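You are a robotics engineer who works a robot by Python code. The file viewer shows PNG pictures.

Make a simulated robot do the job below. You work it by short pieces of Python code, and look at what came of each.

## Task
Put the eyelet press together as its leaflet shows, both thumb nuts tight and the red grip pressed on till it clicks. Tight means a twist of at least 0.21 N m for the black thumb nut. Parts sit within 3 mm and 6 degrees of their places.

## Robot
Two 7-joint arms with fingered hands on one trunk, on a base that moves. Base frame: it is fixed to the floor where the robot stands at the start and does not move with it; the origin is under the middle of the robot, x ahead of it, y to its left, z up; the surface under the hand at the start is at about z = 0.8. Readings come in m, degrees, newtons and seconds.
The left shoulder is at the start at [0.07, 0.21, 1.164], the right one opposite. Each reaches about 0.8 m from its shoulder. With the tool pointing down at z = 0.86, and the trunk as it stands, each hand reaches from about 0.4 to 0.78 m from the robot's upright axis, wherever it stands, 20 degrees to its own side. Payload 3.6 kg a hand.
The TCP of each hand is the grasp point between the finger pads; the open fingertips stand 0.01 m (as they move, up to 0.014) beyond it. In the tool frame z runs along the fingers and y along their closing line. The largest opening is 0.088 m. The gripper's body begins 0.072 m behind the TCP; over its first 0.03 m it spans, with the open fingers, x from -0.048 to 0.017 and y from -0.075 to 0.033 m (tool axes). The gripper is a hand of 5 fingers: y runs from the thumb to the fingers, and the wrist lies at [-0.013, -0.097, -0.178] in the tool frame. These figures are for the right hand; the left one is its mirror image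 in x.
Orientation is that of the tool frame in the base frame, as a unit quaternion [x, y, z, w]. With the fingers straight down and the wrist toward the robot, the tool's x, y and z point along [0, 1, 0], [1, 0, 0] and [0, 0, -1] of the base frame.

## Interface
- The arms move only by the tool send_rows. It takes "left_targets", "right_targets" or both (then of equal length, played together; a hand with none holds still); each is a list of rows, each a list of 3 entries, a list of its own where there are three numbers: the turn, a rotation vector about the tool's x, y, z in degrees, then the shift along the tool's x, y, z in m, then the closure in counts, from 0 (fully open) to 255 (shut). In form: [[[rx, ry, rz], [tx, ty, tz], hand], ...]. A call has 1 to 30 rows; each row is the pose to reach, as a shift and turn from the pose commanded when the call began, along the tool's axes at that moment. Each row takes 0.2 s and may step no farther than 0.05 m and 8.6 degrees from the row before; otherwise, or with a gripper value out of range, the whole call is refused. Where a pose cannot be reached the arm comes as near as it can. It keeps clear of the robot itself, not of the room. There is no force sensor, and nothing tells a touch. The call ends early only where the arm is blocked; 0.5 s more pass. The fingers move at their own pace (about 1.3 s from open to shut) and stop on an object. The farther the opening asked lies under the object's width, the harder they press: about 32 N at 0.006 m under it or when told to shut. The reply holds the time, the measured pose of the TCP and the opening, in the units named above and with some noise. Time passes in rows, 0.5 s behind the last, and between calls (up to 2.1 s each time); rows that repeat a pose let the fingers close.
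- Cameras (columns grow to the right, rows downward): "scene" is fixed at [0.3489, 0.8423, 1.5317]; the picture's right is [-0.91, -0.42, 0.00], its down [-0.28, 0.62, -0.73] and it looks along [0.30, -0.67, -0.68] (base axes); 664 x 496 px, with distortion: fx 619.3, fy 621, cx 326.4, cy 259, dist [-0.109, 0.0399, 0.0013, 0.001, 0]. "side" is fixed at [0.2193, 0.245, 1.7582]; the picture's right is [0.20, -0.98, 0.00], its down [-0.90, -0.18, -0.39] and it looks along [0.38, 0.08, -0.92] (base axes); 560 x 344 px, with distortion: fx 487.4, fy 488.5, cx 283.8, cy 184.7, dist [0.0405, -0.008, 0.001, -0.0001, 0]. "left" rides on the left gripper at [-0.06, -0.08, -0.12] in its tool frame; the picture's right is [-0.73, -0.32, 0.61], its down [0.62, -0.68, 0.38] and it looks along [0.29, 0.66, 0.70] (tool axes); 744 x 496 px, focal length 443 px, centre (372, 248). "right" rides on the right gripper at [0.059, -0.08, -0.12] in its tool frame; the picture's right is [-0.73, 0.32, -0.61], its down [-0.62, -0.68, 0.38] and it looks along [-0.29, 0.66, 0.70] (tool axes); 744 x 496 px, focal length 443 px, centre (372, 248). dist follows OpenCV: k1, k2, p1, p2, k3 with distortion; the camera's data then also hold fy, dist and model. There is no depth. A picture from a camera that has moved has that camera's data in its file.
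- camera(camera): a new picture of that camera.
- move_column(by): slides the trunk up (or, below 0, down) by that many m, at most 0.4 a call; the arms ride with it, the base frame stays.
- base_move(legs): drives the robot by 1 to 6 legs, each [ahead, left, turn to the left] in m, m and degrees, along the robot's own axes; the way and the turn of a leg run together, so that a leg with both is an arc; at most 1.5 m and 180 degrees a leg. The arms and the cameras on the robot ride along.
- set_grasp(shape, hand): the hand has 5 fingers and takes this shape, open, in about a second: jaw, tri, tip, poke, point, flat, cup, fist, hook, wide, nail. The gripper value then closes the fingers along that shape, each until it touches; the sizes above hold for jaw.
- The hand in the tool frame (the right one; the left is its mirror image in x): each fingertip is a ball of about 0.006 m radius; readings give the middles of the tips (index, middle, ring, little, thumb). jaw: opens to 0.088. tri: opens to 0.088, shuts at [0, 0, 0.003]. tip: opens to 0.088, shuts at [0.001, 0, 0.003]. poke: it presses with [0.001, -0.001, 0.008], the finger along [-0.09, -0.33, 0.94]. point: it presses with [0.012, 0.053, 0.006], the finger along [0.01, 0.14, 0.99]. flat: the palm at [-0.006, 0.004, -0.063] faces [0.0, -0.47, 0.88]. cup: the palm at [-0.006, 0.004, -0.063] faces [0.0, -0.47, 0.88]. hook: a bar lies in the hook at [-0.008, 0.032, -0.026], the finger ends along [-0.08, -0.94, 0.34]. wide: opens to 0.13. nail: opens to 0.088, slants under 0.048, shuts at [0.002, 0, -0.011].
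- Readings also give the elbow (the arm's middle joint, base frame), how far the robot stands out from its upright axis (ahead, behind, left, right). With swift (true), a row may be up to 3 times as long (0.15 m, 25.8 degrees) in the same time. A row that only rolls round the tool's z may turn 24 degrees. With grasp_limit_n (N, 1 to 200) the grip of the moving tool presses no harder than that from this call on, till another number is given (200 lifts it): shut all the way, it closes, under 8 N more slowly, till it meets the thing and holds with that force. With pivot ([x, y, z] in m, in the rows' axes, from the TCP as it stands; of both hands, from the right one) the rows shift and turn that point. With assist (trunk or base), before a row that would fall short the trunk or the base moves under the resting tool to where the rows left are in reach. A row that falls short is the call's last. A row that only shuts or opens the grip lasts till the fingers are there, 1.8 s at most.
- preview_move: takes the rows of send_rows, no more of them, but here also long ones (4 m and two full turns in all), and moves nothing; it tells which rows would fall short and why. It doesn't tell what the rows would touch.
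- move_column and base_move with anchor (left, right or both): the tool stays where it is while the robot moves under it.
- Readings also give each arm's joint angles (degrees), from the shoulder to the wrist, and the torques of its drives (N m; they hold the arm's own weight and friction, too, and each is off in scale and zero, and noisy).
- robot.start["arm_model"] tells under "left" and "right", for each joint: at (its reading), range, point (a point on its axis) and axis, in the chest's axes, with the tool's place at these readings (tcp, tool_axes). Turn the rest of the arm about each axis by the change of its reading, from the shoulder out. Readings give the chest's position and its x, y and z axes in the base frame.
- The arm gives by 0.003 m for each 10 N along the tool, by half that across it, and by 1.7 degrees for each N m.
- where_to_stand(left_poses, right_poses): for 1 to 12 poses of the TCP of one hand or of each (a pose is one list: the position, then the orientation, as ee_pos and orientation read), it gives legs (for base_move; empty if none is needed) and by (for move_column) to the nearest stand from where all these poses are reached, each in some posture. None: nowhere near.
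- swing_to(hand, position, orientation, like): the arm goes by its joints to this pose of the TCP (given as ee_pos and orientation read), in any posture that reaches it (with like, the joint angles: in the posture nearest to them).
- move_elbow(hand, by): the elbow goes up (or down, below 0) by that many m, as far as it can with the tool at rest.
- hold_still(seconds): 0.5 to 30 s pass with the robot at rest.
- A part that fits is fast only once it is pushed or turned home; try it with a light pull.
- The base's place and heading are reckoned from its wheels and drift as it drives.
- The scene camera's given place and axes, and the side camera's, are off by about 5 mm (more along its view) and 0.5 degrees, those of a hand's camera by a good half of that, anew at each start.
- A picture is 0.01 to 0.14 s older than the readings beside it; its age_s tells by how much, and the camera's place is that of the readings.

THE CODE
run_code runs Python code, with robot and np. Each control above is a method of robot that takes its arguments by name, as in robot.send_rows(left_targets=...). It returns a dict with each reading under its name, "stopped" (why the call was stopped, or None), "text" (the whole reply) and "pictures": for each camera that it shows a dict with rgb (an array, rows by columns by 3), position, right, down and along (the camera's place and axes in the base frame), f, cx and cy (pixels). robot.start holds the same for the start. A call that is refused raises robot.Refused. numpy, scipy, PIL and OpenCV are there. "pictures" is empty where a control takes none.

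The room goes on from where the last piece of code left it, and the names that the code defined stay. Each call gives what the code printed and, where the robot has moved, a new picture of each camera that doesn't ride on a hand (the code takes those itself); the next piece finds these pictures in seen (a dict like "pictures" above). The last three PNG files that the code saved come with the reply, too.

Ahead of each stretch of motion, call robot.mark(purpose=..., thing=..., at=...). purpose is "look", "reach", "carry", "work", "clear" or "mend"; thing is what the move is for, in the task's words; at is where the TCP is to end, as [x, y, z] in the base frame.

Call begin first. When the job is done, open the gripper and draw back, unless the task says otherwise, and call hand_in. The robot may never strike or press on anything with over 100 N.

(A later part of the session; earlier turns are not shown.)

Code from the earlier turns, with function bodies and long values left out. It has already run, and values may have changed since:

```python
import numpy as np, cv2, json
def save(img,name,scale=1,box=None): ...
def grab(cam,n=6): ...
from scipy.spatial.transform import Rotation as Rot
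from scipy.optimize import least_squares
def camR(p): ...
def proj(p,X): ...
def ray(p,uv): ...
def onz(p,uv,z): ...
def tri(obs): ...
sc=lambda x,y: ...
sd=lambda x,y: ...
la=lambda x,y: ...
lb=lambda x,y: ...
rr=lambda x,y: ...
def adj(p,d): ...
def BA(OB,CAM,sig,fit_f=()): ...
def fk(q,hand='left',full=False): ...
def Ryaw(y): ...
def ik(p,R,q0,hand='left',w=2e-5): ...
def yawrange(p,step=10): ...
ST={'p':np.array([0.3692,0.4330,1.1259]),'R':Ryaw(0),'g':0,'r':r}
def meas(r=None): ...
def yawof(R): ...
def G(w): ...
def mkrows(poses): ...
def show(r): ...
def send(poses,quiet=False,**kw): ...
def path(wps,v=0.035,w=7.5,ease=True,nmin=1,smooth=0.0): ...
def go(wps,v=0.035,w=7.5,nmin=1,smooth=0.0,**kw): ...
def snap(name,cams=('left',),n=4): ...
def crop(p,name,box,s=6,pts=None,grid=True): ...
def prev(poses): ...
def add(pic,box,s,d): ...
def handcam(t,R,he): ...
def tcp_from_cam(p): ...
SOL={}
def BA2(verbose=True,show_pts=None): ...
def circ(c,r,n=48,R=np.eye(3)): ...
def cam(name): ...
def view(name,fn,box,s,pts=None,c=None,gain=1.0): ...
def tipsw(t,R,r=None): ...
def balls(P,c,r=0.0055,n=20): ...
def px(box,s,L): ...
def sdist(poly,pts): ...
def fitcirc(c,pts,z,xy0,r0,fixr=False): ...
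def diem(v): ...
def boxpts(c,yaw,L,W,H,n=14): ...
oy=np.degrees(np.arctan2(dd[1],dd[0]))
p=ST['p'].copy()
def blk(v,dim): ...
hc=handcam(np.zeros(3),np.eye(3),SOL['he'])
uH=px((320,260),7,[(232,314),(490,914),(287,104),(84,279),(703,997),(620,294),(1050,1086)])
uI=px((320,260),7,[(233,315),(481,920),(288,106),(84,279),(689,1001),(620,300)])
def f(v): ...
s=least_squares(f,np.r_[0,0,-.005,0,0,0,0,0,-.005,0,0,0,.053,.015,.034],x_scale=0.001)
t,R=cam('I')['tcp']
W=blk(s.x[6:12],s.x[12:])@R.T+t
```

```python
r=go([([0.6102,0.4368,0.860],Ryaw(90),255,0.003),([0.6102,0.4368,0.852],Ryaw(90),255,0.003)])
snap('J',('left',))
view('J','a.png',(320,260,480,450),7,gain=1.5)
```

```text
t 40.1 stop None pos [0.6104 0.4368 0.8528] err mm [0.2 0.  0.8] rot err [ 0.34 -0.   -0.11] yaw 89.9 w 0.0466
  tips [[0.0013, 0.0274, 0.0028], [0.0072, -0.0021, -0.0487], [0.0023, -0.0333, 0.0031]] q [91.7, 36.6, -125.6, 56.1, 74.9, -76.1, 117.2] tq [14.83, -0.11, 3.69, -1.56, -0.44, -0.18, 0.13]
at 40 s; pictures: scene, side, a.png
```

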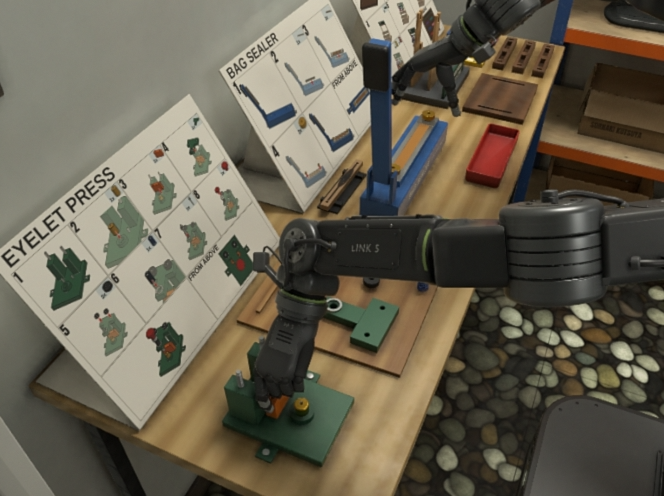

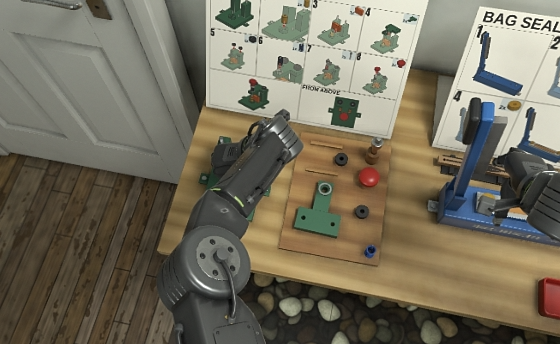

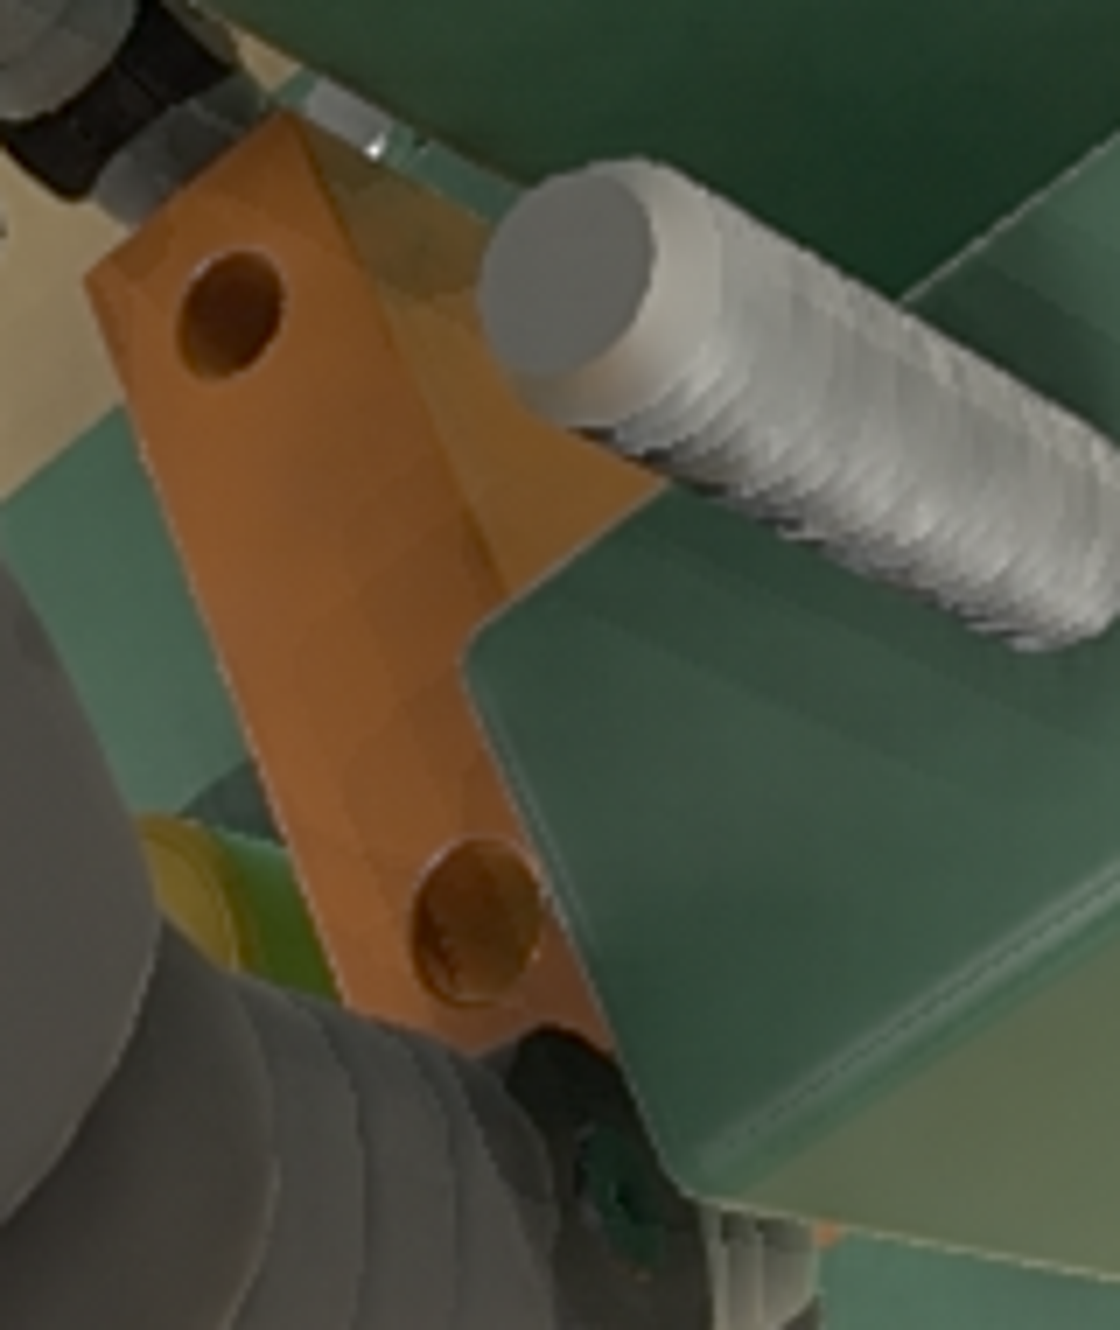

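```python
r=go([([0.6101,0.4368,0.8400],Ryaw(90),255,0.003)])
snap('K',('left','scene'))
view('K','a.png',(280,200,520,470),4.5,gain=1.5)
view('Ks','b.png',(210,330,360,470),7,gain=1.4)
```

```text
t 41.6 stop None pos [0.6098 0.4375 0.8417] err mm [-0.3  0.7  1.7] rot err [ 0.23 -0.11 -0.23] yaw 89.8 w 0.0462
  tips [[0.0013, 0.0274, 0.0028], [0.0072, -0.0021, -0.0487], [0.0014, -0.0317, 0.0028]] q [90.2, 36.2, -125.4, 55.1, 74.5, -75.1, 117.5] tq [12.62, -0.3, 3.43, -1.06, 0.14, -0.17, 0.01]
at 42 s; pictures: scene, side, a.png, b.png
```

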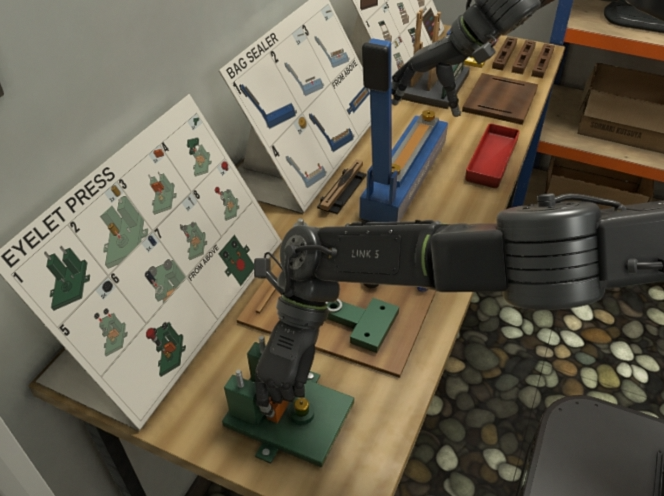

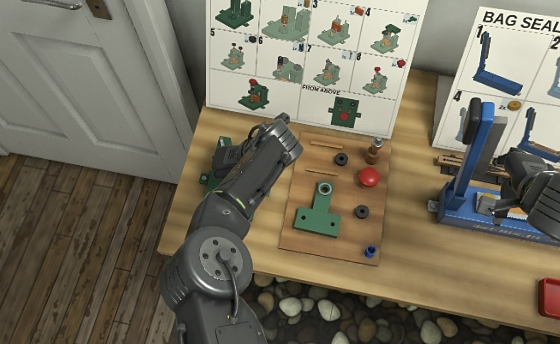

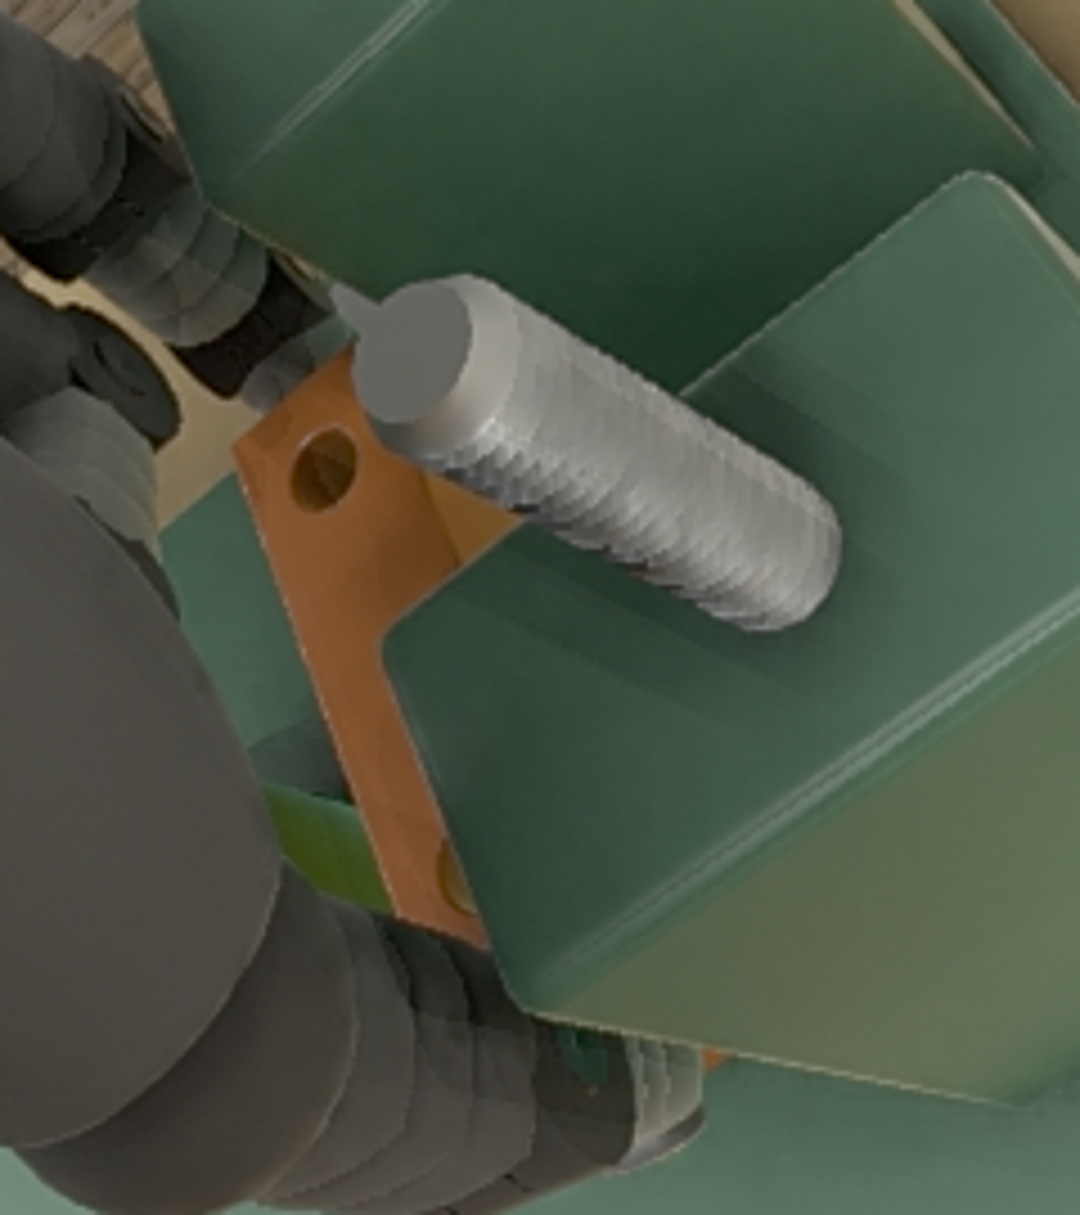

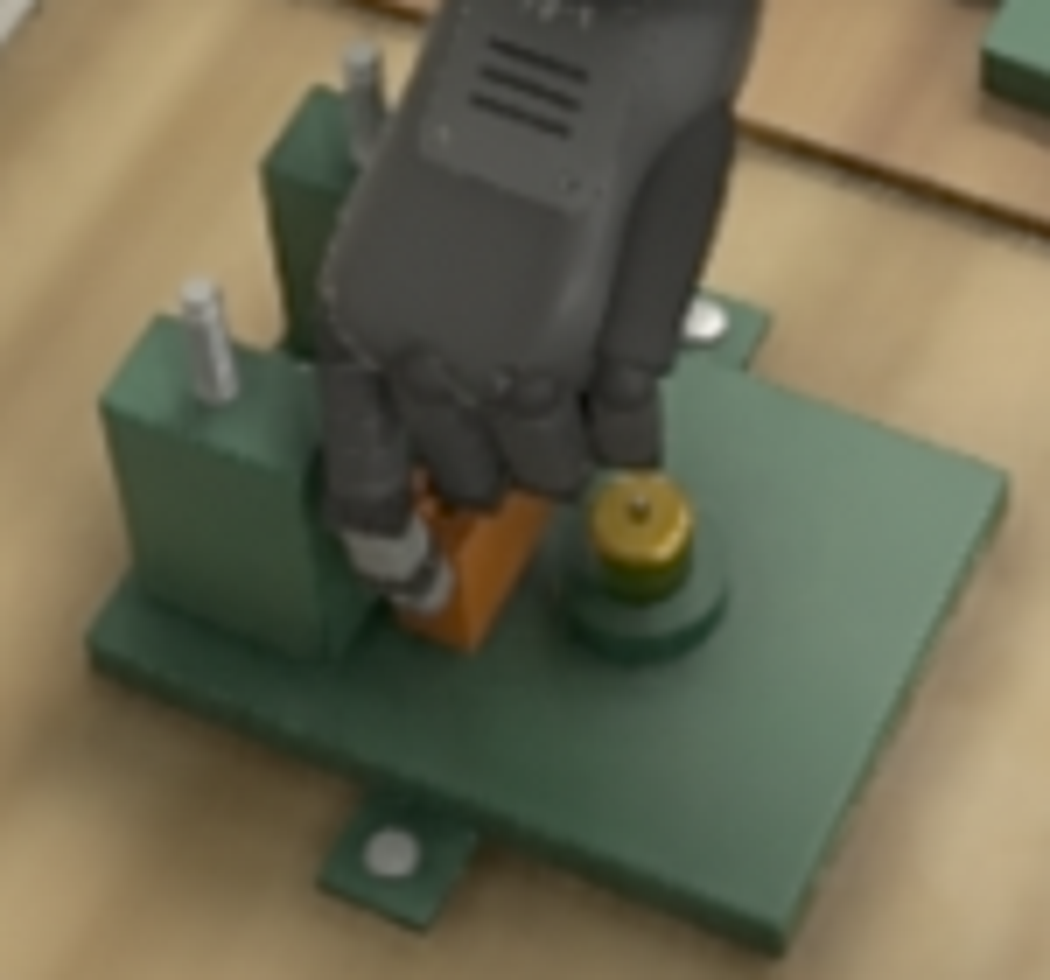

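```python
robot.mark(purpose='clear',thing='orange stop',at=[0.606,0.437,0.885])
p=ST['p'].copy()
r=send([(p+[-0.0005,0,0.001],Ryaw(90),G(0.066))])
X=SOL['X']; hm=(X['hL']+X['hR'])/2; dd=X['hring']-hm; hy=np.degrees(np.arctan2(dd[1],dd[0])); print(hm,hy,np.linalg.norm(dd[:2]))
hg=hm+0.037*np.array([np.cos(np.radians(hy)),np.sin(np.radians(hy)),0]); hg[2]=0.8195; print(hg)
wps=[([0.606,0.437,0.885],Ryaw(90),G(0.066),0.02),([0.565,0.37,0.905],Ryaw(50),G(0.07)),([0.575,0.27,0.89],Ryaw(-60),G(0.08)),([hg[0],hg[1],0.855],Ryaw(-90+hy),0,0.012)]
rows=path(wps,w=8.2,smooth=0.8); print(len(rows))
pv=robot.preview_move(left_targets=mkrows(rows)); print(pv['text'])
if 'every row' in pv['text']:
    robot.mark(purpose='reach',thing='green head',at=hg.tolist())
    r=send(rows)
    r=robot.set_grasp(shape='tri',hand='left'); ST['r']=r; ST['g']=0; show(r)
    snap('M',('left','scene','side'))
    view('M','a.png',(0,0,744,496),2,[SOL['X'][k][None] for k in SOL['X']],gain=1.1)
    view('Ms','b.png',(210,330,360,470),7,[boxpts([0.6095,0.435,0.8472],90,0.0533,0.0155,0.0335)],gain=1.4)
```

```text
t 42.4 stop None pos [0.6092 0.4359 0.839 ] err mm [-0.4 -0.9 -2. ] rot err [ 0.23 -0.   -0.23] yaw 89.8 w 0.056
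  tips [[0.0008, 0.031, 0.0029], [0.0072, -0.0021, -0.0487], [0.001, -0.0361, 0.0039]] q [90.0, 36.2, -125.4, 55.1, 74.5, -75.0, 117.6] tq [14.94, 0.28, 3.46, -1.67, -0.44, -0.26, 0.13]
[0.5457 0.2481 0.8245] -1.7587492483137324 0.06918935566673601
[0.5827 0.247  0.8195]
26
left hand would fall short: row 26 (row 26: joint 3, 6 at its end (1 is at the shoulder); short by 0.003 m and 162.0 degrees; another posture of the arm reaches the last pose; with assist the robot looks for a place from which the rows are in reach)
left fingertips at the last pose, as now bent (base frame): [[0.583, 0.212, 0.851], [0.59, 0.249, 0.904], [0.604, 0.25, 0.909], [0.614, 0.251, 0.913], [0.585, 0.285, 0.852]]
at 42 s; pictures: scene, side
```

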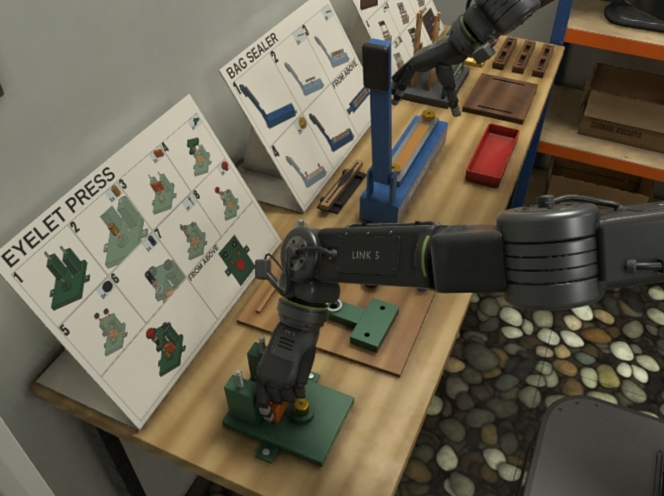

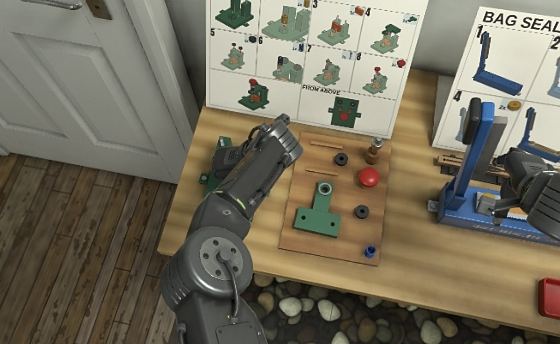

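```python
def mkrows(poses):
    out=[]; last=np.zeros(3)
    for p,R,g in poses:
        rv=np.degrees(Rot.from_matrix(ST['R'].T@R).as_rotvec()); a=np.linalg.norm(rv)
        if a>90:
            alt=rv*(a-360)/a
            if np.linalg.norm(alt-last)<np.linalg.norm(rv-last): rv=alt
        last=rv; out.append([rv.tolist(),(ST['R'].T@(np.array(p)-ST['p'])).tolist(),int(g)])
    return out
ST['g']=G(0.074)
wps=[([0.606,0.437,0.885],Ryaw(90),G(0.074),0.016),([0.565,0.37,0.905],Ryaw(50),G(0.076)),([0.575,0.27,0.89],Ryaw(-60),G(0.08)),([hg[0],hg[1],0.855],Ryaw(-90+hy),0,0.012)]
rows=path(wps,w=8.0,smooth=0.8); print(len(rows))
pv=robot.preview_move(left_targets=mkrows(rows)); print(pv['text'])
if 'every row' in pv['text']:
    robot.mark(purpose='reach',thing='green head',at=hg.tolist())
    r=send(rows)
    r=robot.set_grasp(shape='tri',hand='left'); ST['r']=r; ST['g']=0; show(r)
    snap('M',('left','scene','side'))
    view('M','a.png',(0,0,744,496),2,[SOL['X'][k][None] for k in SOL['X']],gain=1.1)
    view('Ms','b.png',(210,330,360,470),7,[boxpts([0.6095,0.435,0.8472],90,0.0533,0.0155,0.0335)],gain=1.4)
```

```text
27
every row is in reach
left fingertips at the last pose, as now bent (base frame): [[0.583, 0.212, 0.851], [0.59, 0.249, 0.904], [0.604, 0.25, 0.909], [0.614, 0.251, 0.913], [0.585, 0.285, 0.852]]
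t 48.5 stop None pos [0.5826 0.2457 0.8538] err mm [-0.1 -1.3 -1.2] rot err [-0.34  0.12 -0.07] yaw -91.8 w 0.0781
  tips [[0.0002, 0.0458, 0.0035], [0.0069, -0.0032, -0.0397], [0.0009, -0.0505, 0.0011]] q [79.5, 40.3, -98.0, 55.1, 131.2, -68.8, -90.1] tq [14.69, 0.66, 4.75, -0.14, 0.41, -0.09, 0.06]
t 49.5 stop None pos [0.5827 0.2457 0.8537] err mm [ 0.  -1.3 -1.3] rot err [-0.34  0.23  0.04] yaw -91.7 w 0.0795
  tips [[-0.0075, 0.048, 0.0031], [0.0079, 0.0461, 0.0038], [0.0009, -0.0505, 0.0011]] q [79.5, 40.3, -98.1, 55.1, 131.1, -68.7, -90.0] tq [14.72, 1.34, 4.85, 0.13, 0.49, -0.07, 0.09]
at 53 s; pictures: scene, side, a.png, b.png
```

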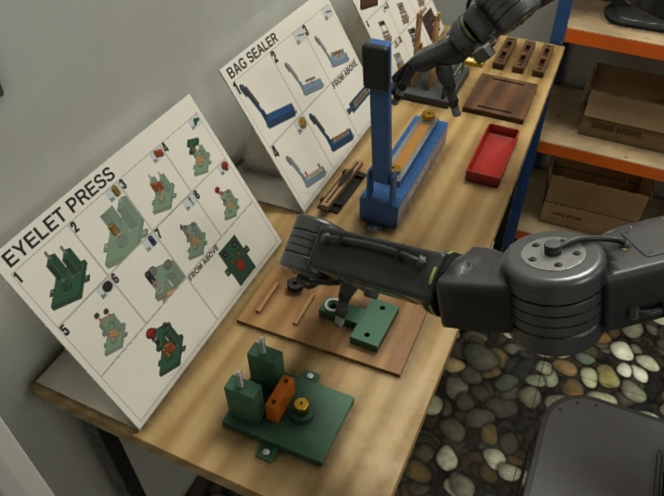

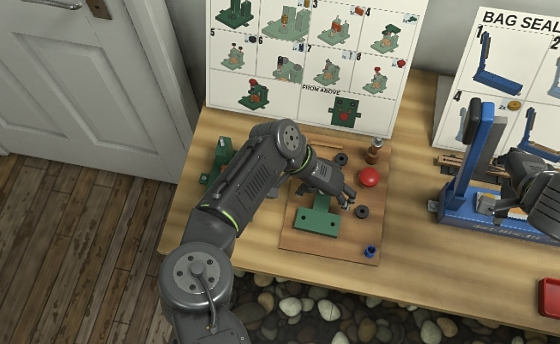

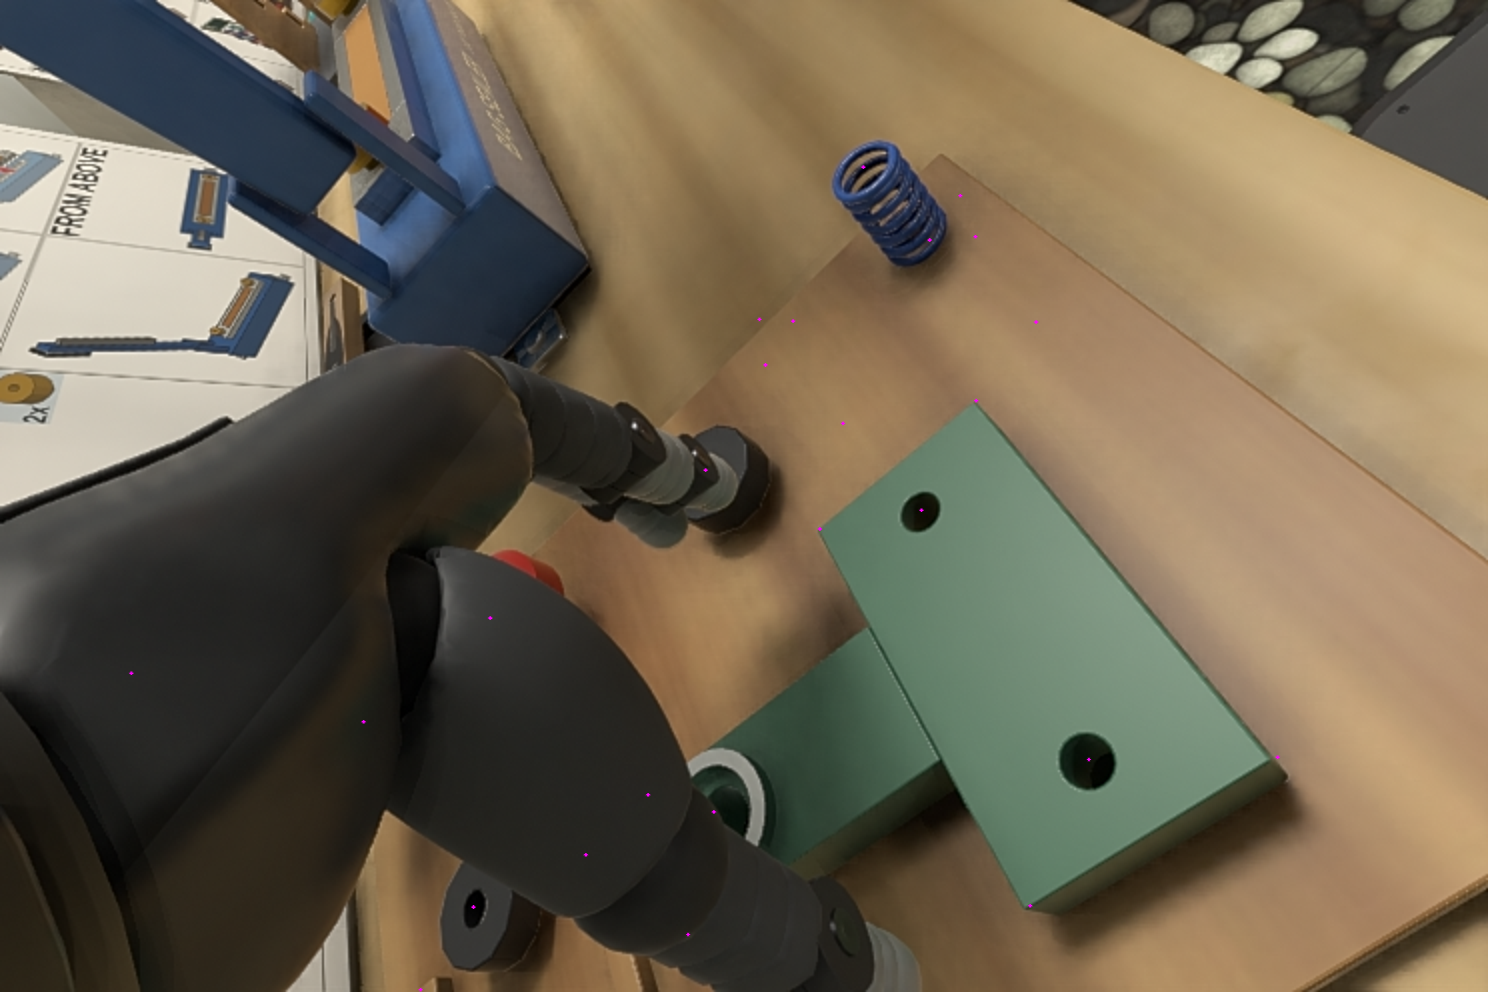

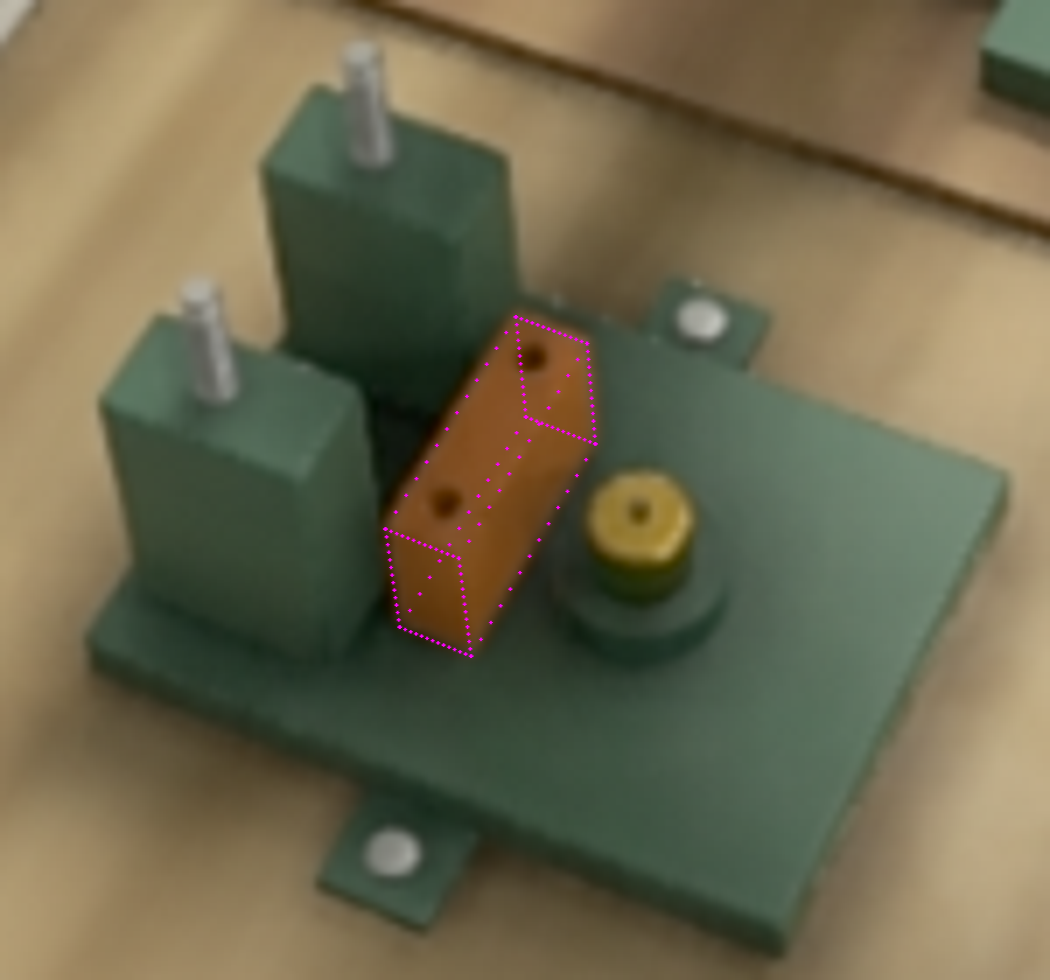

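```python
add('M',(0,0),2,dict(hL=(1087.5,761.5),hR=(920.5,511.5),hc2=(977,403),hc3=(820,531),hc4=(1028,907),hc1=(1272,757),nutA=(474,909),spr=(866,175)))
BA2(verbose=False,show_pts=['hL','hR','hring','hc1','hc2','hc3','hc4','spr','nutA']); print(SOL['d']['M'])
X=SOL['X']; hm=(X['hL']+X['hR'])/2; dd=X['hL']-X['hR']; hy=np.degrees(np.arctan2(-dd[0],dd[1])); print(hm,hy,np.linalg.norm(dd[:2]))
hy=(hy-1.7)/2
hg=hm+0.0388*np.array([np.cos(np.radians(hy)),np.sin(np.radians(hy)),0]); hg[2]=0.8192; print(hg)
hg[1]-=0.001
rows=path([(hg,Ryaw(-90+hy),G(0.052))],v=0.009)
rows+=[(hg,Ryaw(-90+hy),255)]
r=send(rows,grasp_limit_n=32)
snap('N',('left',))
view('N','a.png',(0,0,744,496),2,[SOL['X'][k][None] for k in SOL['X'] if k[0]=='h'],gain=1.1)
```

```text
he [-4.7149  0.3853 -2.5533] [ 0.1538  0.0791 -0.4585]
studRt [0.6478 0.4051 0.9077] {'A': [-0.9, -0.3]}
studRb [0.6479 0.4052 0.8776] {'A': [1.3, -0.1]}
hL [0.5467 0.2781 0.8247] {}
hR [0.5449 0.218  0.8244] {}
hring [0.6151 0.2458 0.8286] {}
hc1 [0.5241 0.2921 0.8237] {}
hc2 [0.5218 0.2054 0.824 ] {}
hc3 [0.5662 0.2037 0.8237] {}
hc4 [0.5677 0.2913 0.8254] {'A': [0.0, 0.8]}
nutA [0.6934 0.2232 0.8238] {}
die [0.6894 0.286  0.8387] {'S0': [-0.3, -1.0]}
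trFL [0.7474 0.3202 0.8081] {'A': [0.1, 0.8]}
spr [0.5051 0.137  0.8366] {}
o2 [0.4958 0.1735 0.8411] {'D0': [0.1, 0.8]}
o4 [0.5518 0.1708 0.8419] {'D0': [-0.8, -0.5]}
[-0.0001 -0.      0.0003 -0.0014  0.0008 -0.0001]
[0.5458 0.248  0.8246] -1.6537381770687316 0.060100830006989125
[0.5846 0.2469 0.8192]
t 58.5 stop None pos [0.585  0.246  0.8199] err mm [0.4 0.1 0.7] rot err [-0.46  0.12 -0.16] yaw -91.8 w 0.0361
  tips [[-0.0061, 0.0277, 0.0059], [0.0075, 0.0223, 0.0034], [-0.0052, -0.0142, 0.0013]] q [75.0, 36.9, -96.3, 48.3, 131.2, -68.6, -94.4] tq [14.57, 2.16, 4.11, 0.04, 0.26, -0.05, 0.1]
at 58 s; pictures: scene, side, a.png
```

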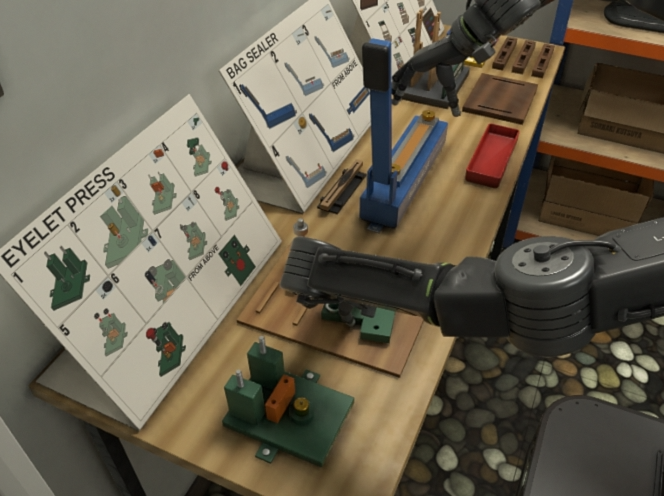

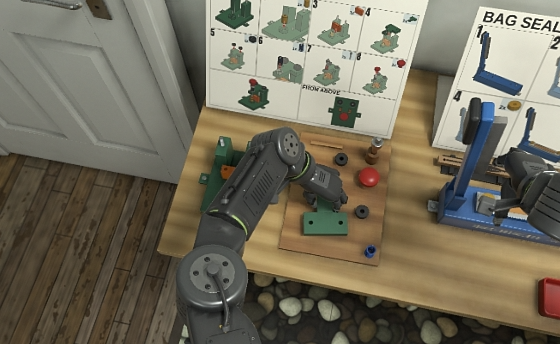

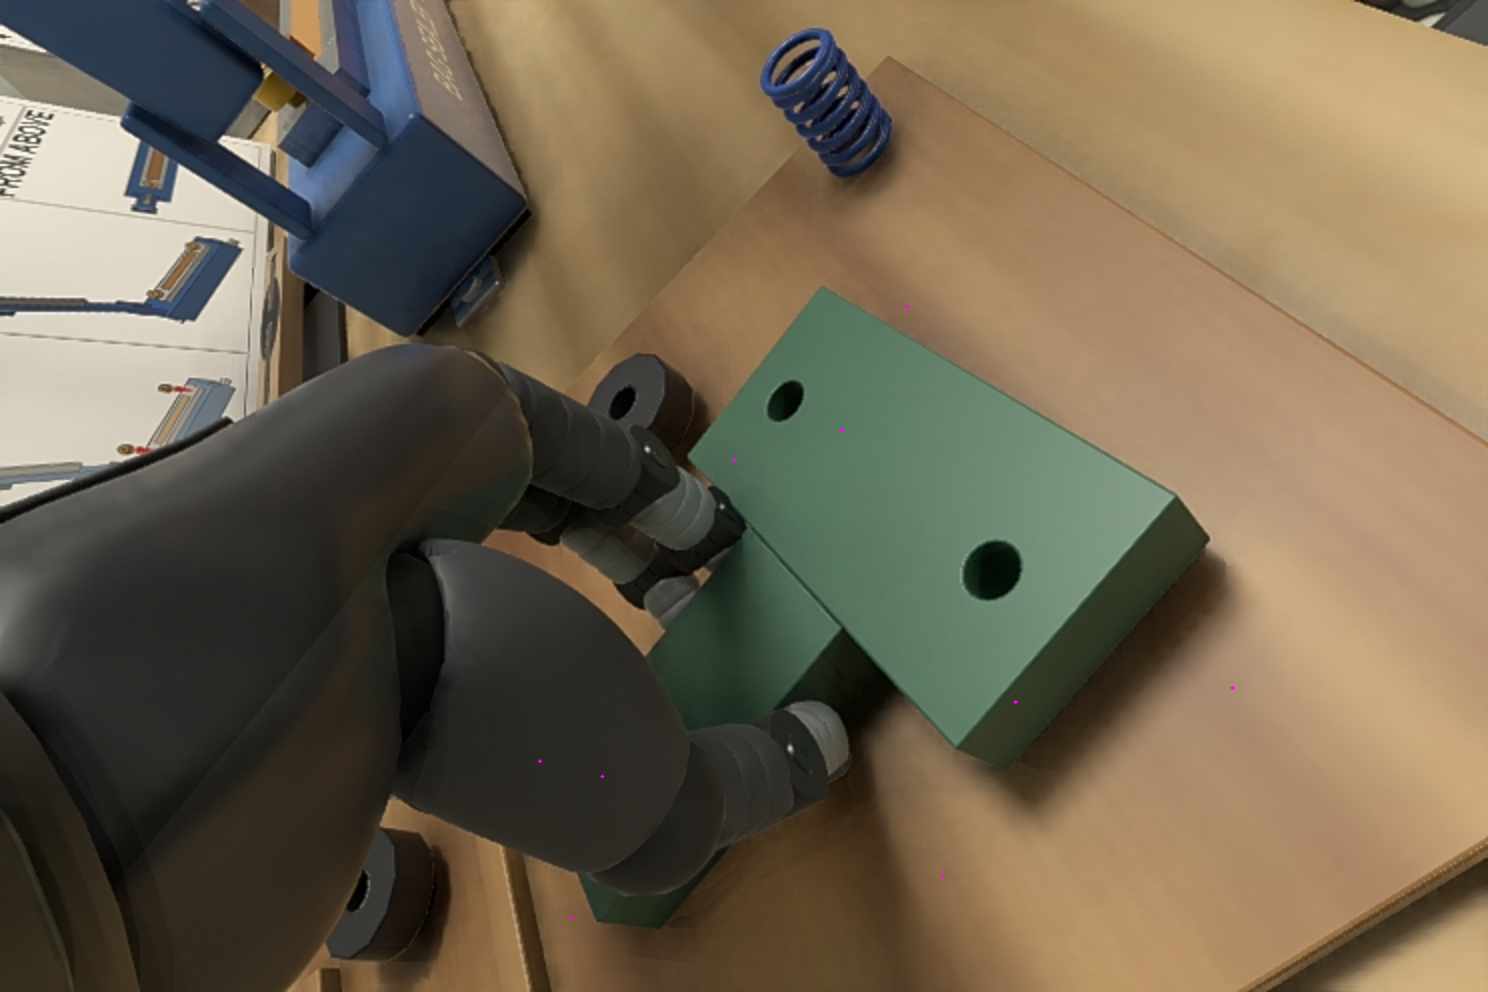

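```python
robot.mark(purpose='carry',thing='green head',at=[0.609,0.435,0.889])
p=ST['p'].copy()
r=go([(p+[0,0,0.006],ST['R'],255,0.003)])
snap('O',('left','scene'))
view('O','a.png',(0,0,744,496),2,gain=1.1)
view('Os','b.png',(280,260,440,380),7,gain=1.4)
```

```text
t 59.9 stop None pos [0.5851 0.2438 0.8252] err mm [ 0.5 -2.1  0. ] rot err [-0.46  0.12 -0.16] yaw -91.8 w 0.0178
  tips [[-0.0076, 0.0242, 0.0062], [0.0069, 0.0232, 0.0057], [0.0025, -0.0143, 0.0015]] q [75.6, 37.5, -96.3, 49.7, 130.7, -68.5, -93.3] tq [15.76, 1.03, 4.93, -0.08, 0.59, -0.19, 0.1]
at 60 s; pictures: scene, side, a.png, b.png
```

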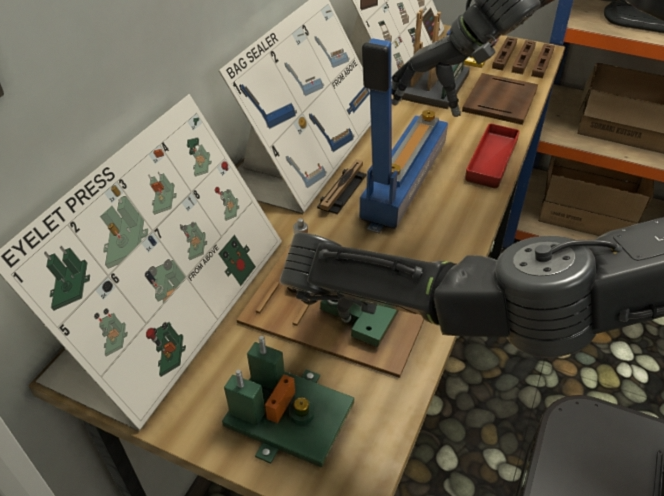

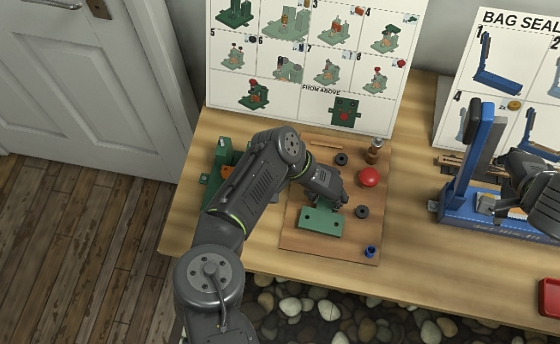

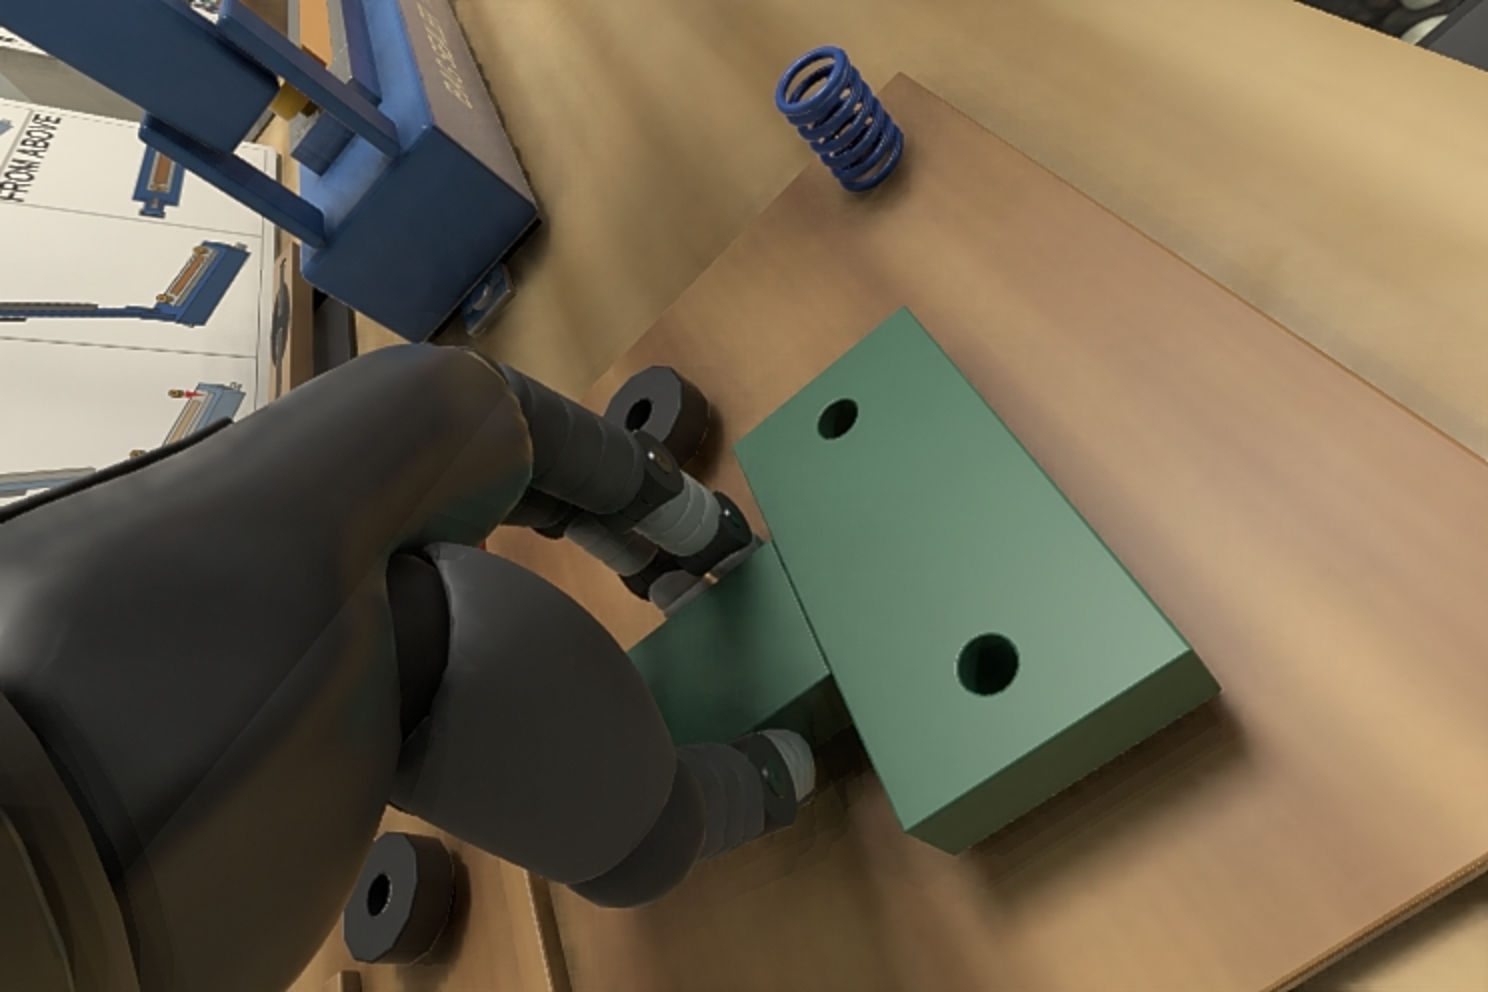

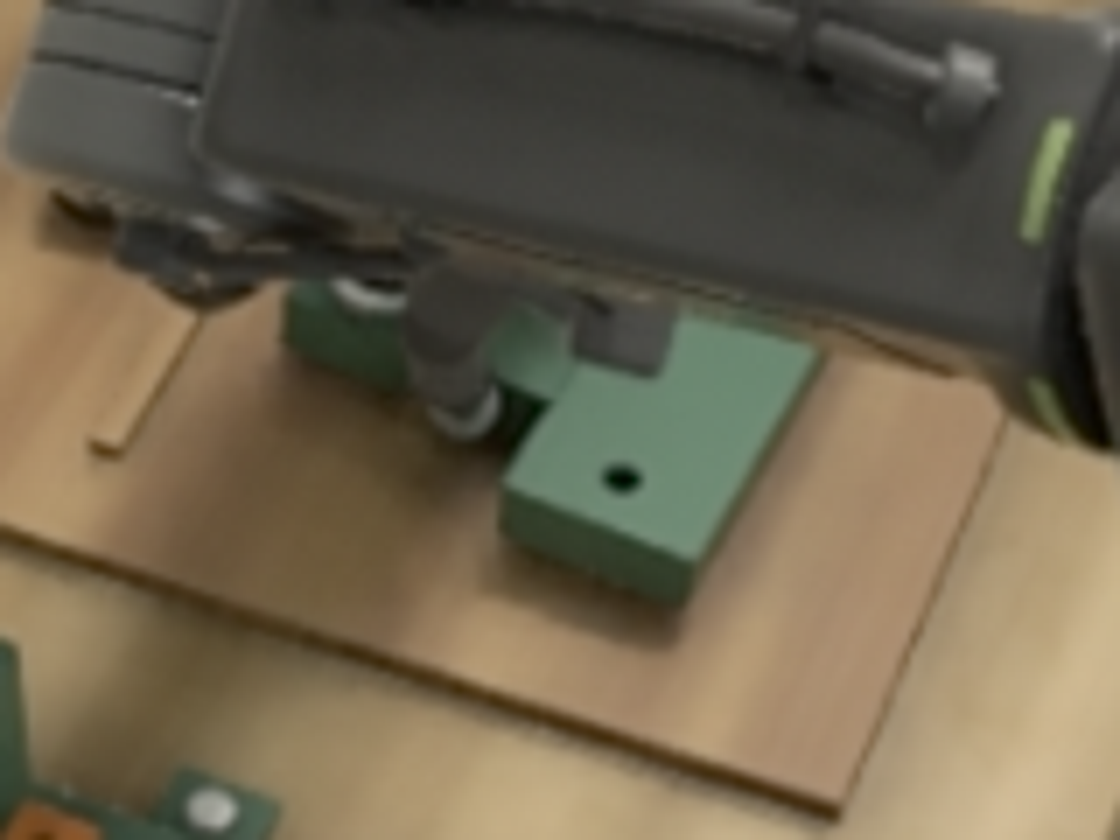

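```python
HP={'hL':[0,.03,0],'hR':[0,-.03,0],'hc1':[-.0218,.0436,0],'hc2':[-.0218,-.0436,0],'hc3':[.0218,-.0436,0],'hc4':[.0218,.0436,0],'hc1b':[-.0218,.0436,-.0165],'hc4b':[.0218,.0436,-.0165],'hLb':[0,.03,-.0165],'hRb':[0,-.03,-.0165],'ring':[.0693,0,0.004],'hs2':[.087,.0157,0],'hs2b':[.087,.0157,-.0165]}
def fithead(obs,x0,extra=None):
    def W(v,ks): return np.array([HP[k] for k in ks])@Rot.from_rotvec(v[3:6]).as_matrix().T+v[:3]
    def f(v):
        r=[((proj(cam(n),W(v,list(d)))-px(b,s,list(d.values())))/0.35).ravel() for n,b,s,d in obs]
        if extra: r.append(extra(v))
        return np.concatenate(r)
    s=least_squares(f,x0,x_scale=0.001); v=s.x
    print('pos',v[:3],'rpy',np.round(Rot.from_rotvec(v[3:6]).as_euler('xyz',degrees=True),2),'res',np.round(s.fun,1))
    return v,lambda ks: W(v,ks)
dO=dict(hL=(988,664),hR=(838,419),hc2=(906,306),hc3=(733,445),hc4=(904,829),hc1=(1189,648),hc1b=(1222,690),hc4b=(954,856))
dOs=dict(hL=(621,478),hc4=(503,484),hc1=(695,561),hc2=(826,348),hs2=(286,303))
vO,WO=fithead([('O',(0,0),2,dO),('Os',(280,260),7,dOs)],np.r_[hm,0,0,0])
t,R=cam('O')['tcp']; print(t,(WO(['hL','hR','ring'])-t)@R)
dM=dict(hL=(1087.5,761.5),hR=(920.5,511.5),hc2=(977,403),hc3=(820,531),hc4=(1028,907),hc1=(1272,757),hc1b=(1287,778))
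vM,WM=fithead([('M',(0,0),2,dM)],np.r_[hm,0,0,0])
view('O','a.png',(300,140,630,440),4,[WO(list(HP))],gain=1.2)
```

```text
pos [0.5454 0.2398 0.8289] rpy [ 5.   -3.17 -1.98] res [  2.1  -3.1   3.1  -1.7  -3.1   2.6   1.7   1.8  -0.8   0.4  -1.3   0.1  -1.4   5.3   4.2   0.5   2.3  -1.3   1.8  -2.7   0.6  -2.7   7.7 -18.5   2.3  -5.9]
[0.5851 0.2438 0.8252] [[-0.0396 -0.0245 -0.0064]
 [-0.0395  0.0352 -0.0007]
 [ 0.0294  0.0059 -0.0115]]
pos [0.5453 0.248  0.8243] rpy [ 0.31 -0.79 -1.38] res [ 4.9 -3.4  3.2 -0.7 -4.4  1.9 -1.1 -1.3 -1.8 -0.  -3.6  1.8  2.5  1.5]
at 60 s; pictures: a.png
```

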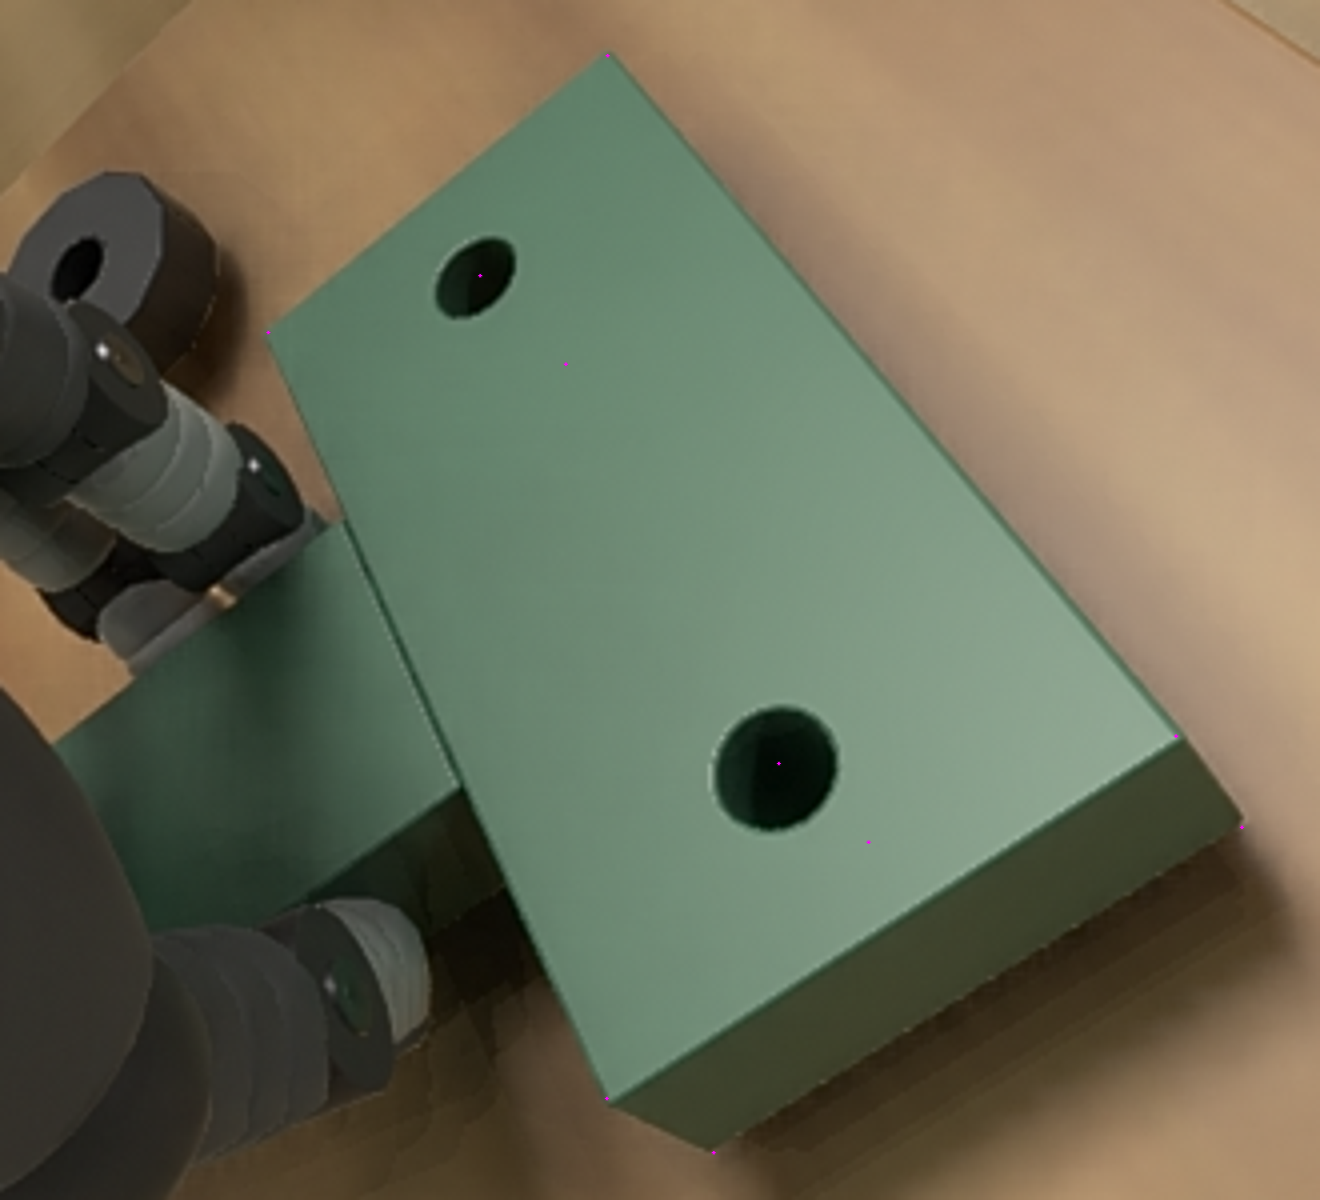

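```python
# refine the head's model from picture M (lying flat)
cM=cam('M'); Pm={k:onz(cM,np.array(v)/2,0.8243 if k[-1]!='b' else 0.8078) for k,v in dM.items()}
o=(Pm['hL']+Pm['hR'])/2; ey=(Pm['hL']-Pm['hR']); print(np.linalg.norm(ey)); ey/=np.linalg.norm(ey); ex=np.cross(ey,[0,0,1])
for k in Pm: print(k,np.round([(Pm[k]-o)@ex,(Pm[k]-o)@ey],4))
p=ST['p'].copy()
r=go([(p+[0,0,0.020],ST['R'],255,0.007)])
snap('P',('left','scene'))
view('P','a.png',(300,140,630,440),4,gain=1.2)
view('Ps','b.png',(280,260,440,380),7,gain=1.4)
```

```text
0.06011831728377867
hL [-0.      0.0301]
hR [-0.     -0.0301]
hc2 [-0.0228 -0.0429]
hc3 [ 0.0214 -0.0431]
hc4 [0.021  0.0438]
hc1 [-0.023   0.0436]
hc1b [-0.0223  0.0434]
t 61.0 stop None pos [0.586  0.2463 0.8455] err mm [1.4 0.4 0.3] rot err [-0.46  0.01 -0.16] yaw -91.8 w 0.0171
  tips [[-0.0076, 0.0242, 0.0062], [0.0058, 0.0228, 0.0051], [0.0023, -0.0154, 0.0008]] q [77.6, 39.0, -95.8, 52.4, 129.8, -69.5, -91.0] tq [16.27, 1.61, 5.46, 0.06, 0.7, -0.2, 0.18]
at 61 s; pictures: scene, side, a.png, b.png
```

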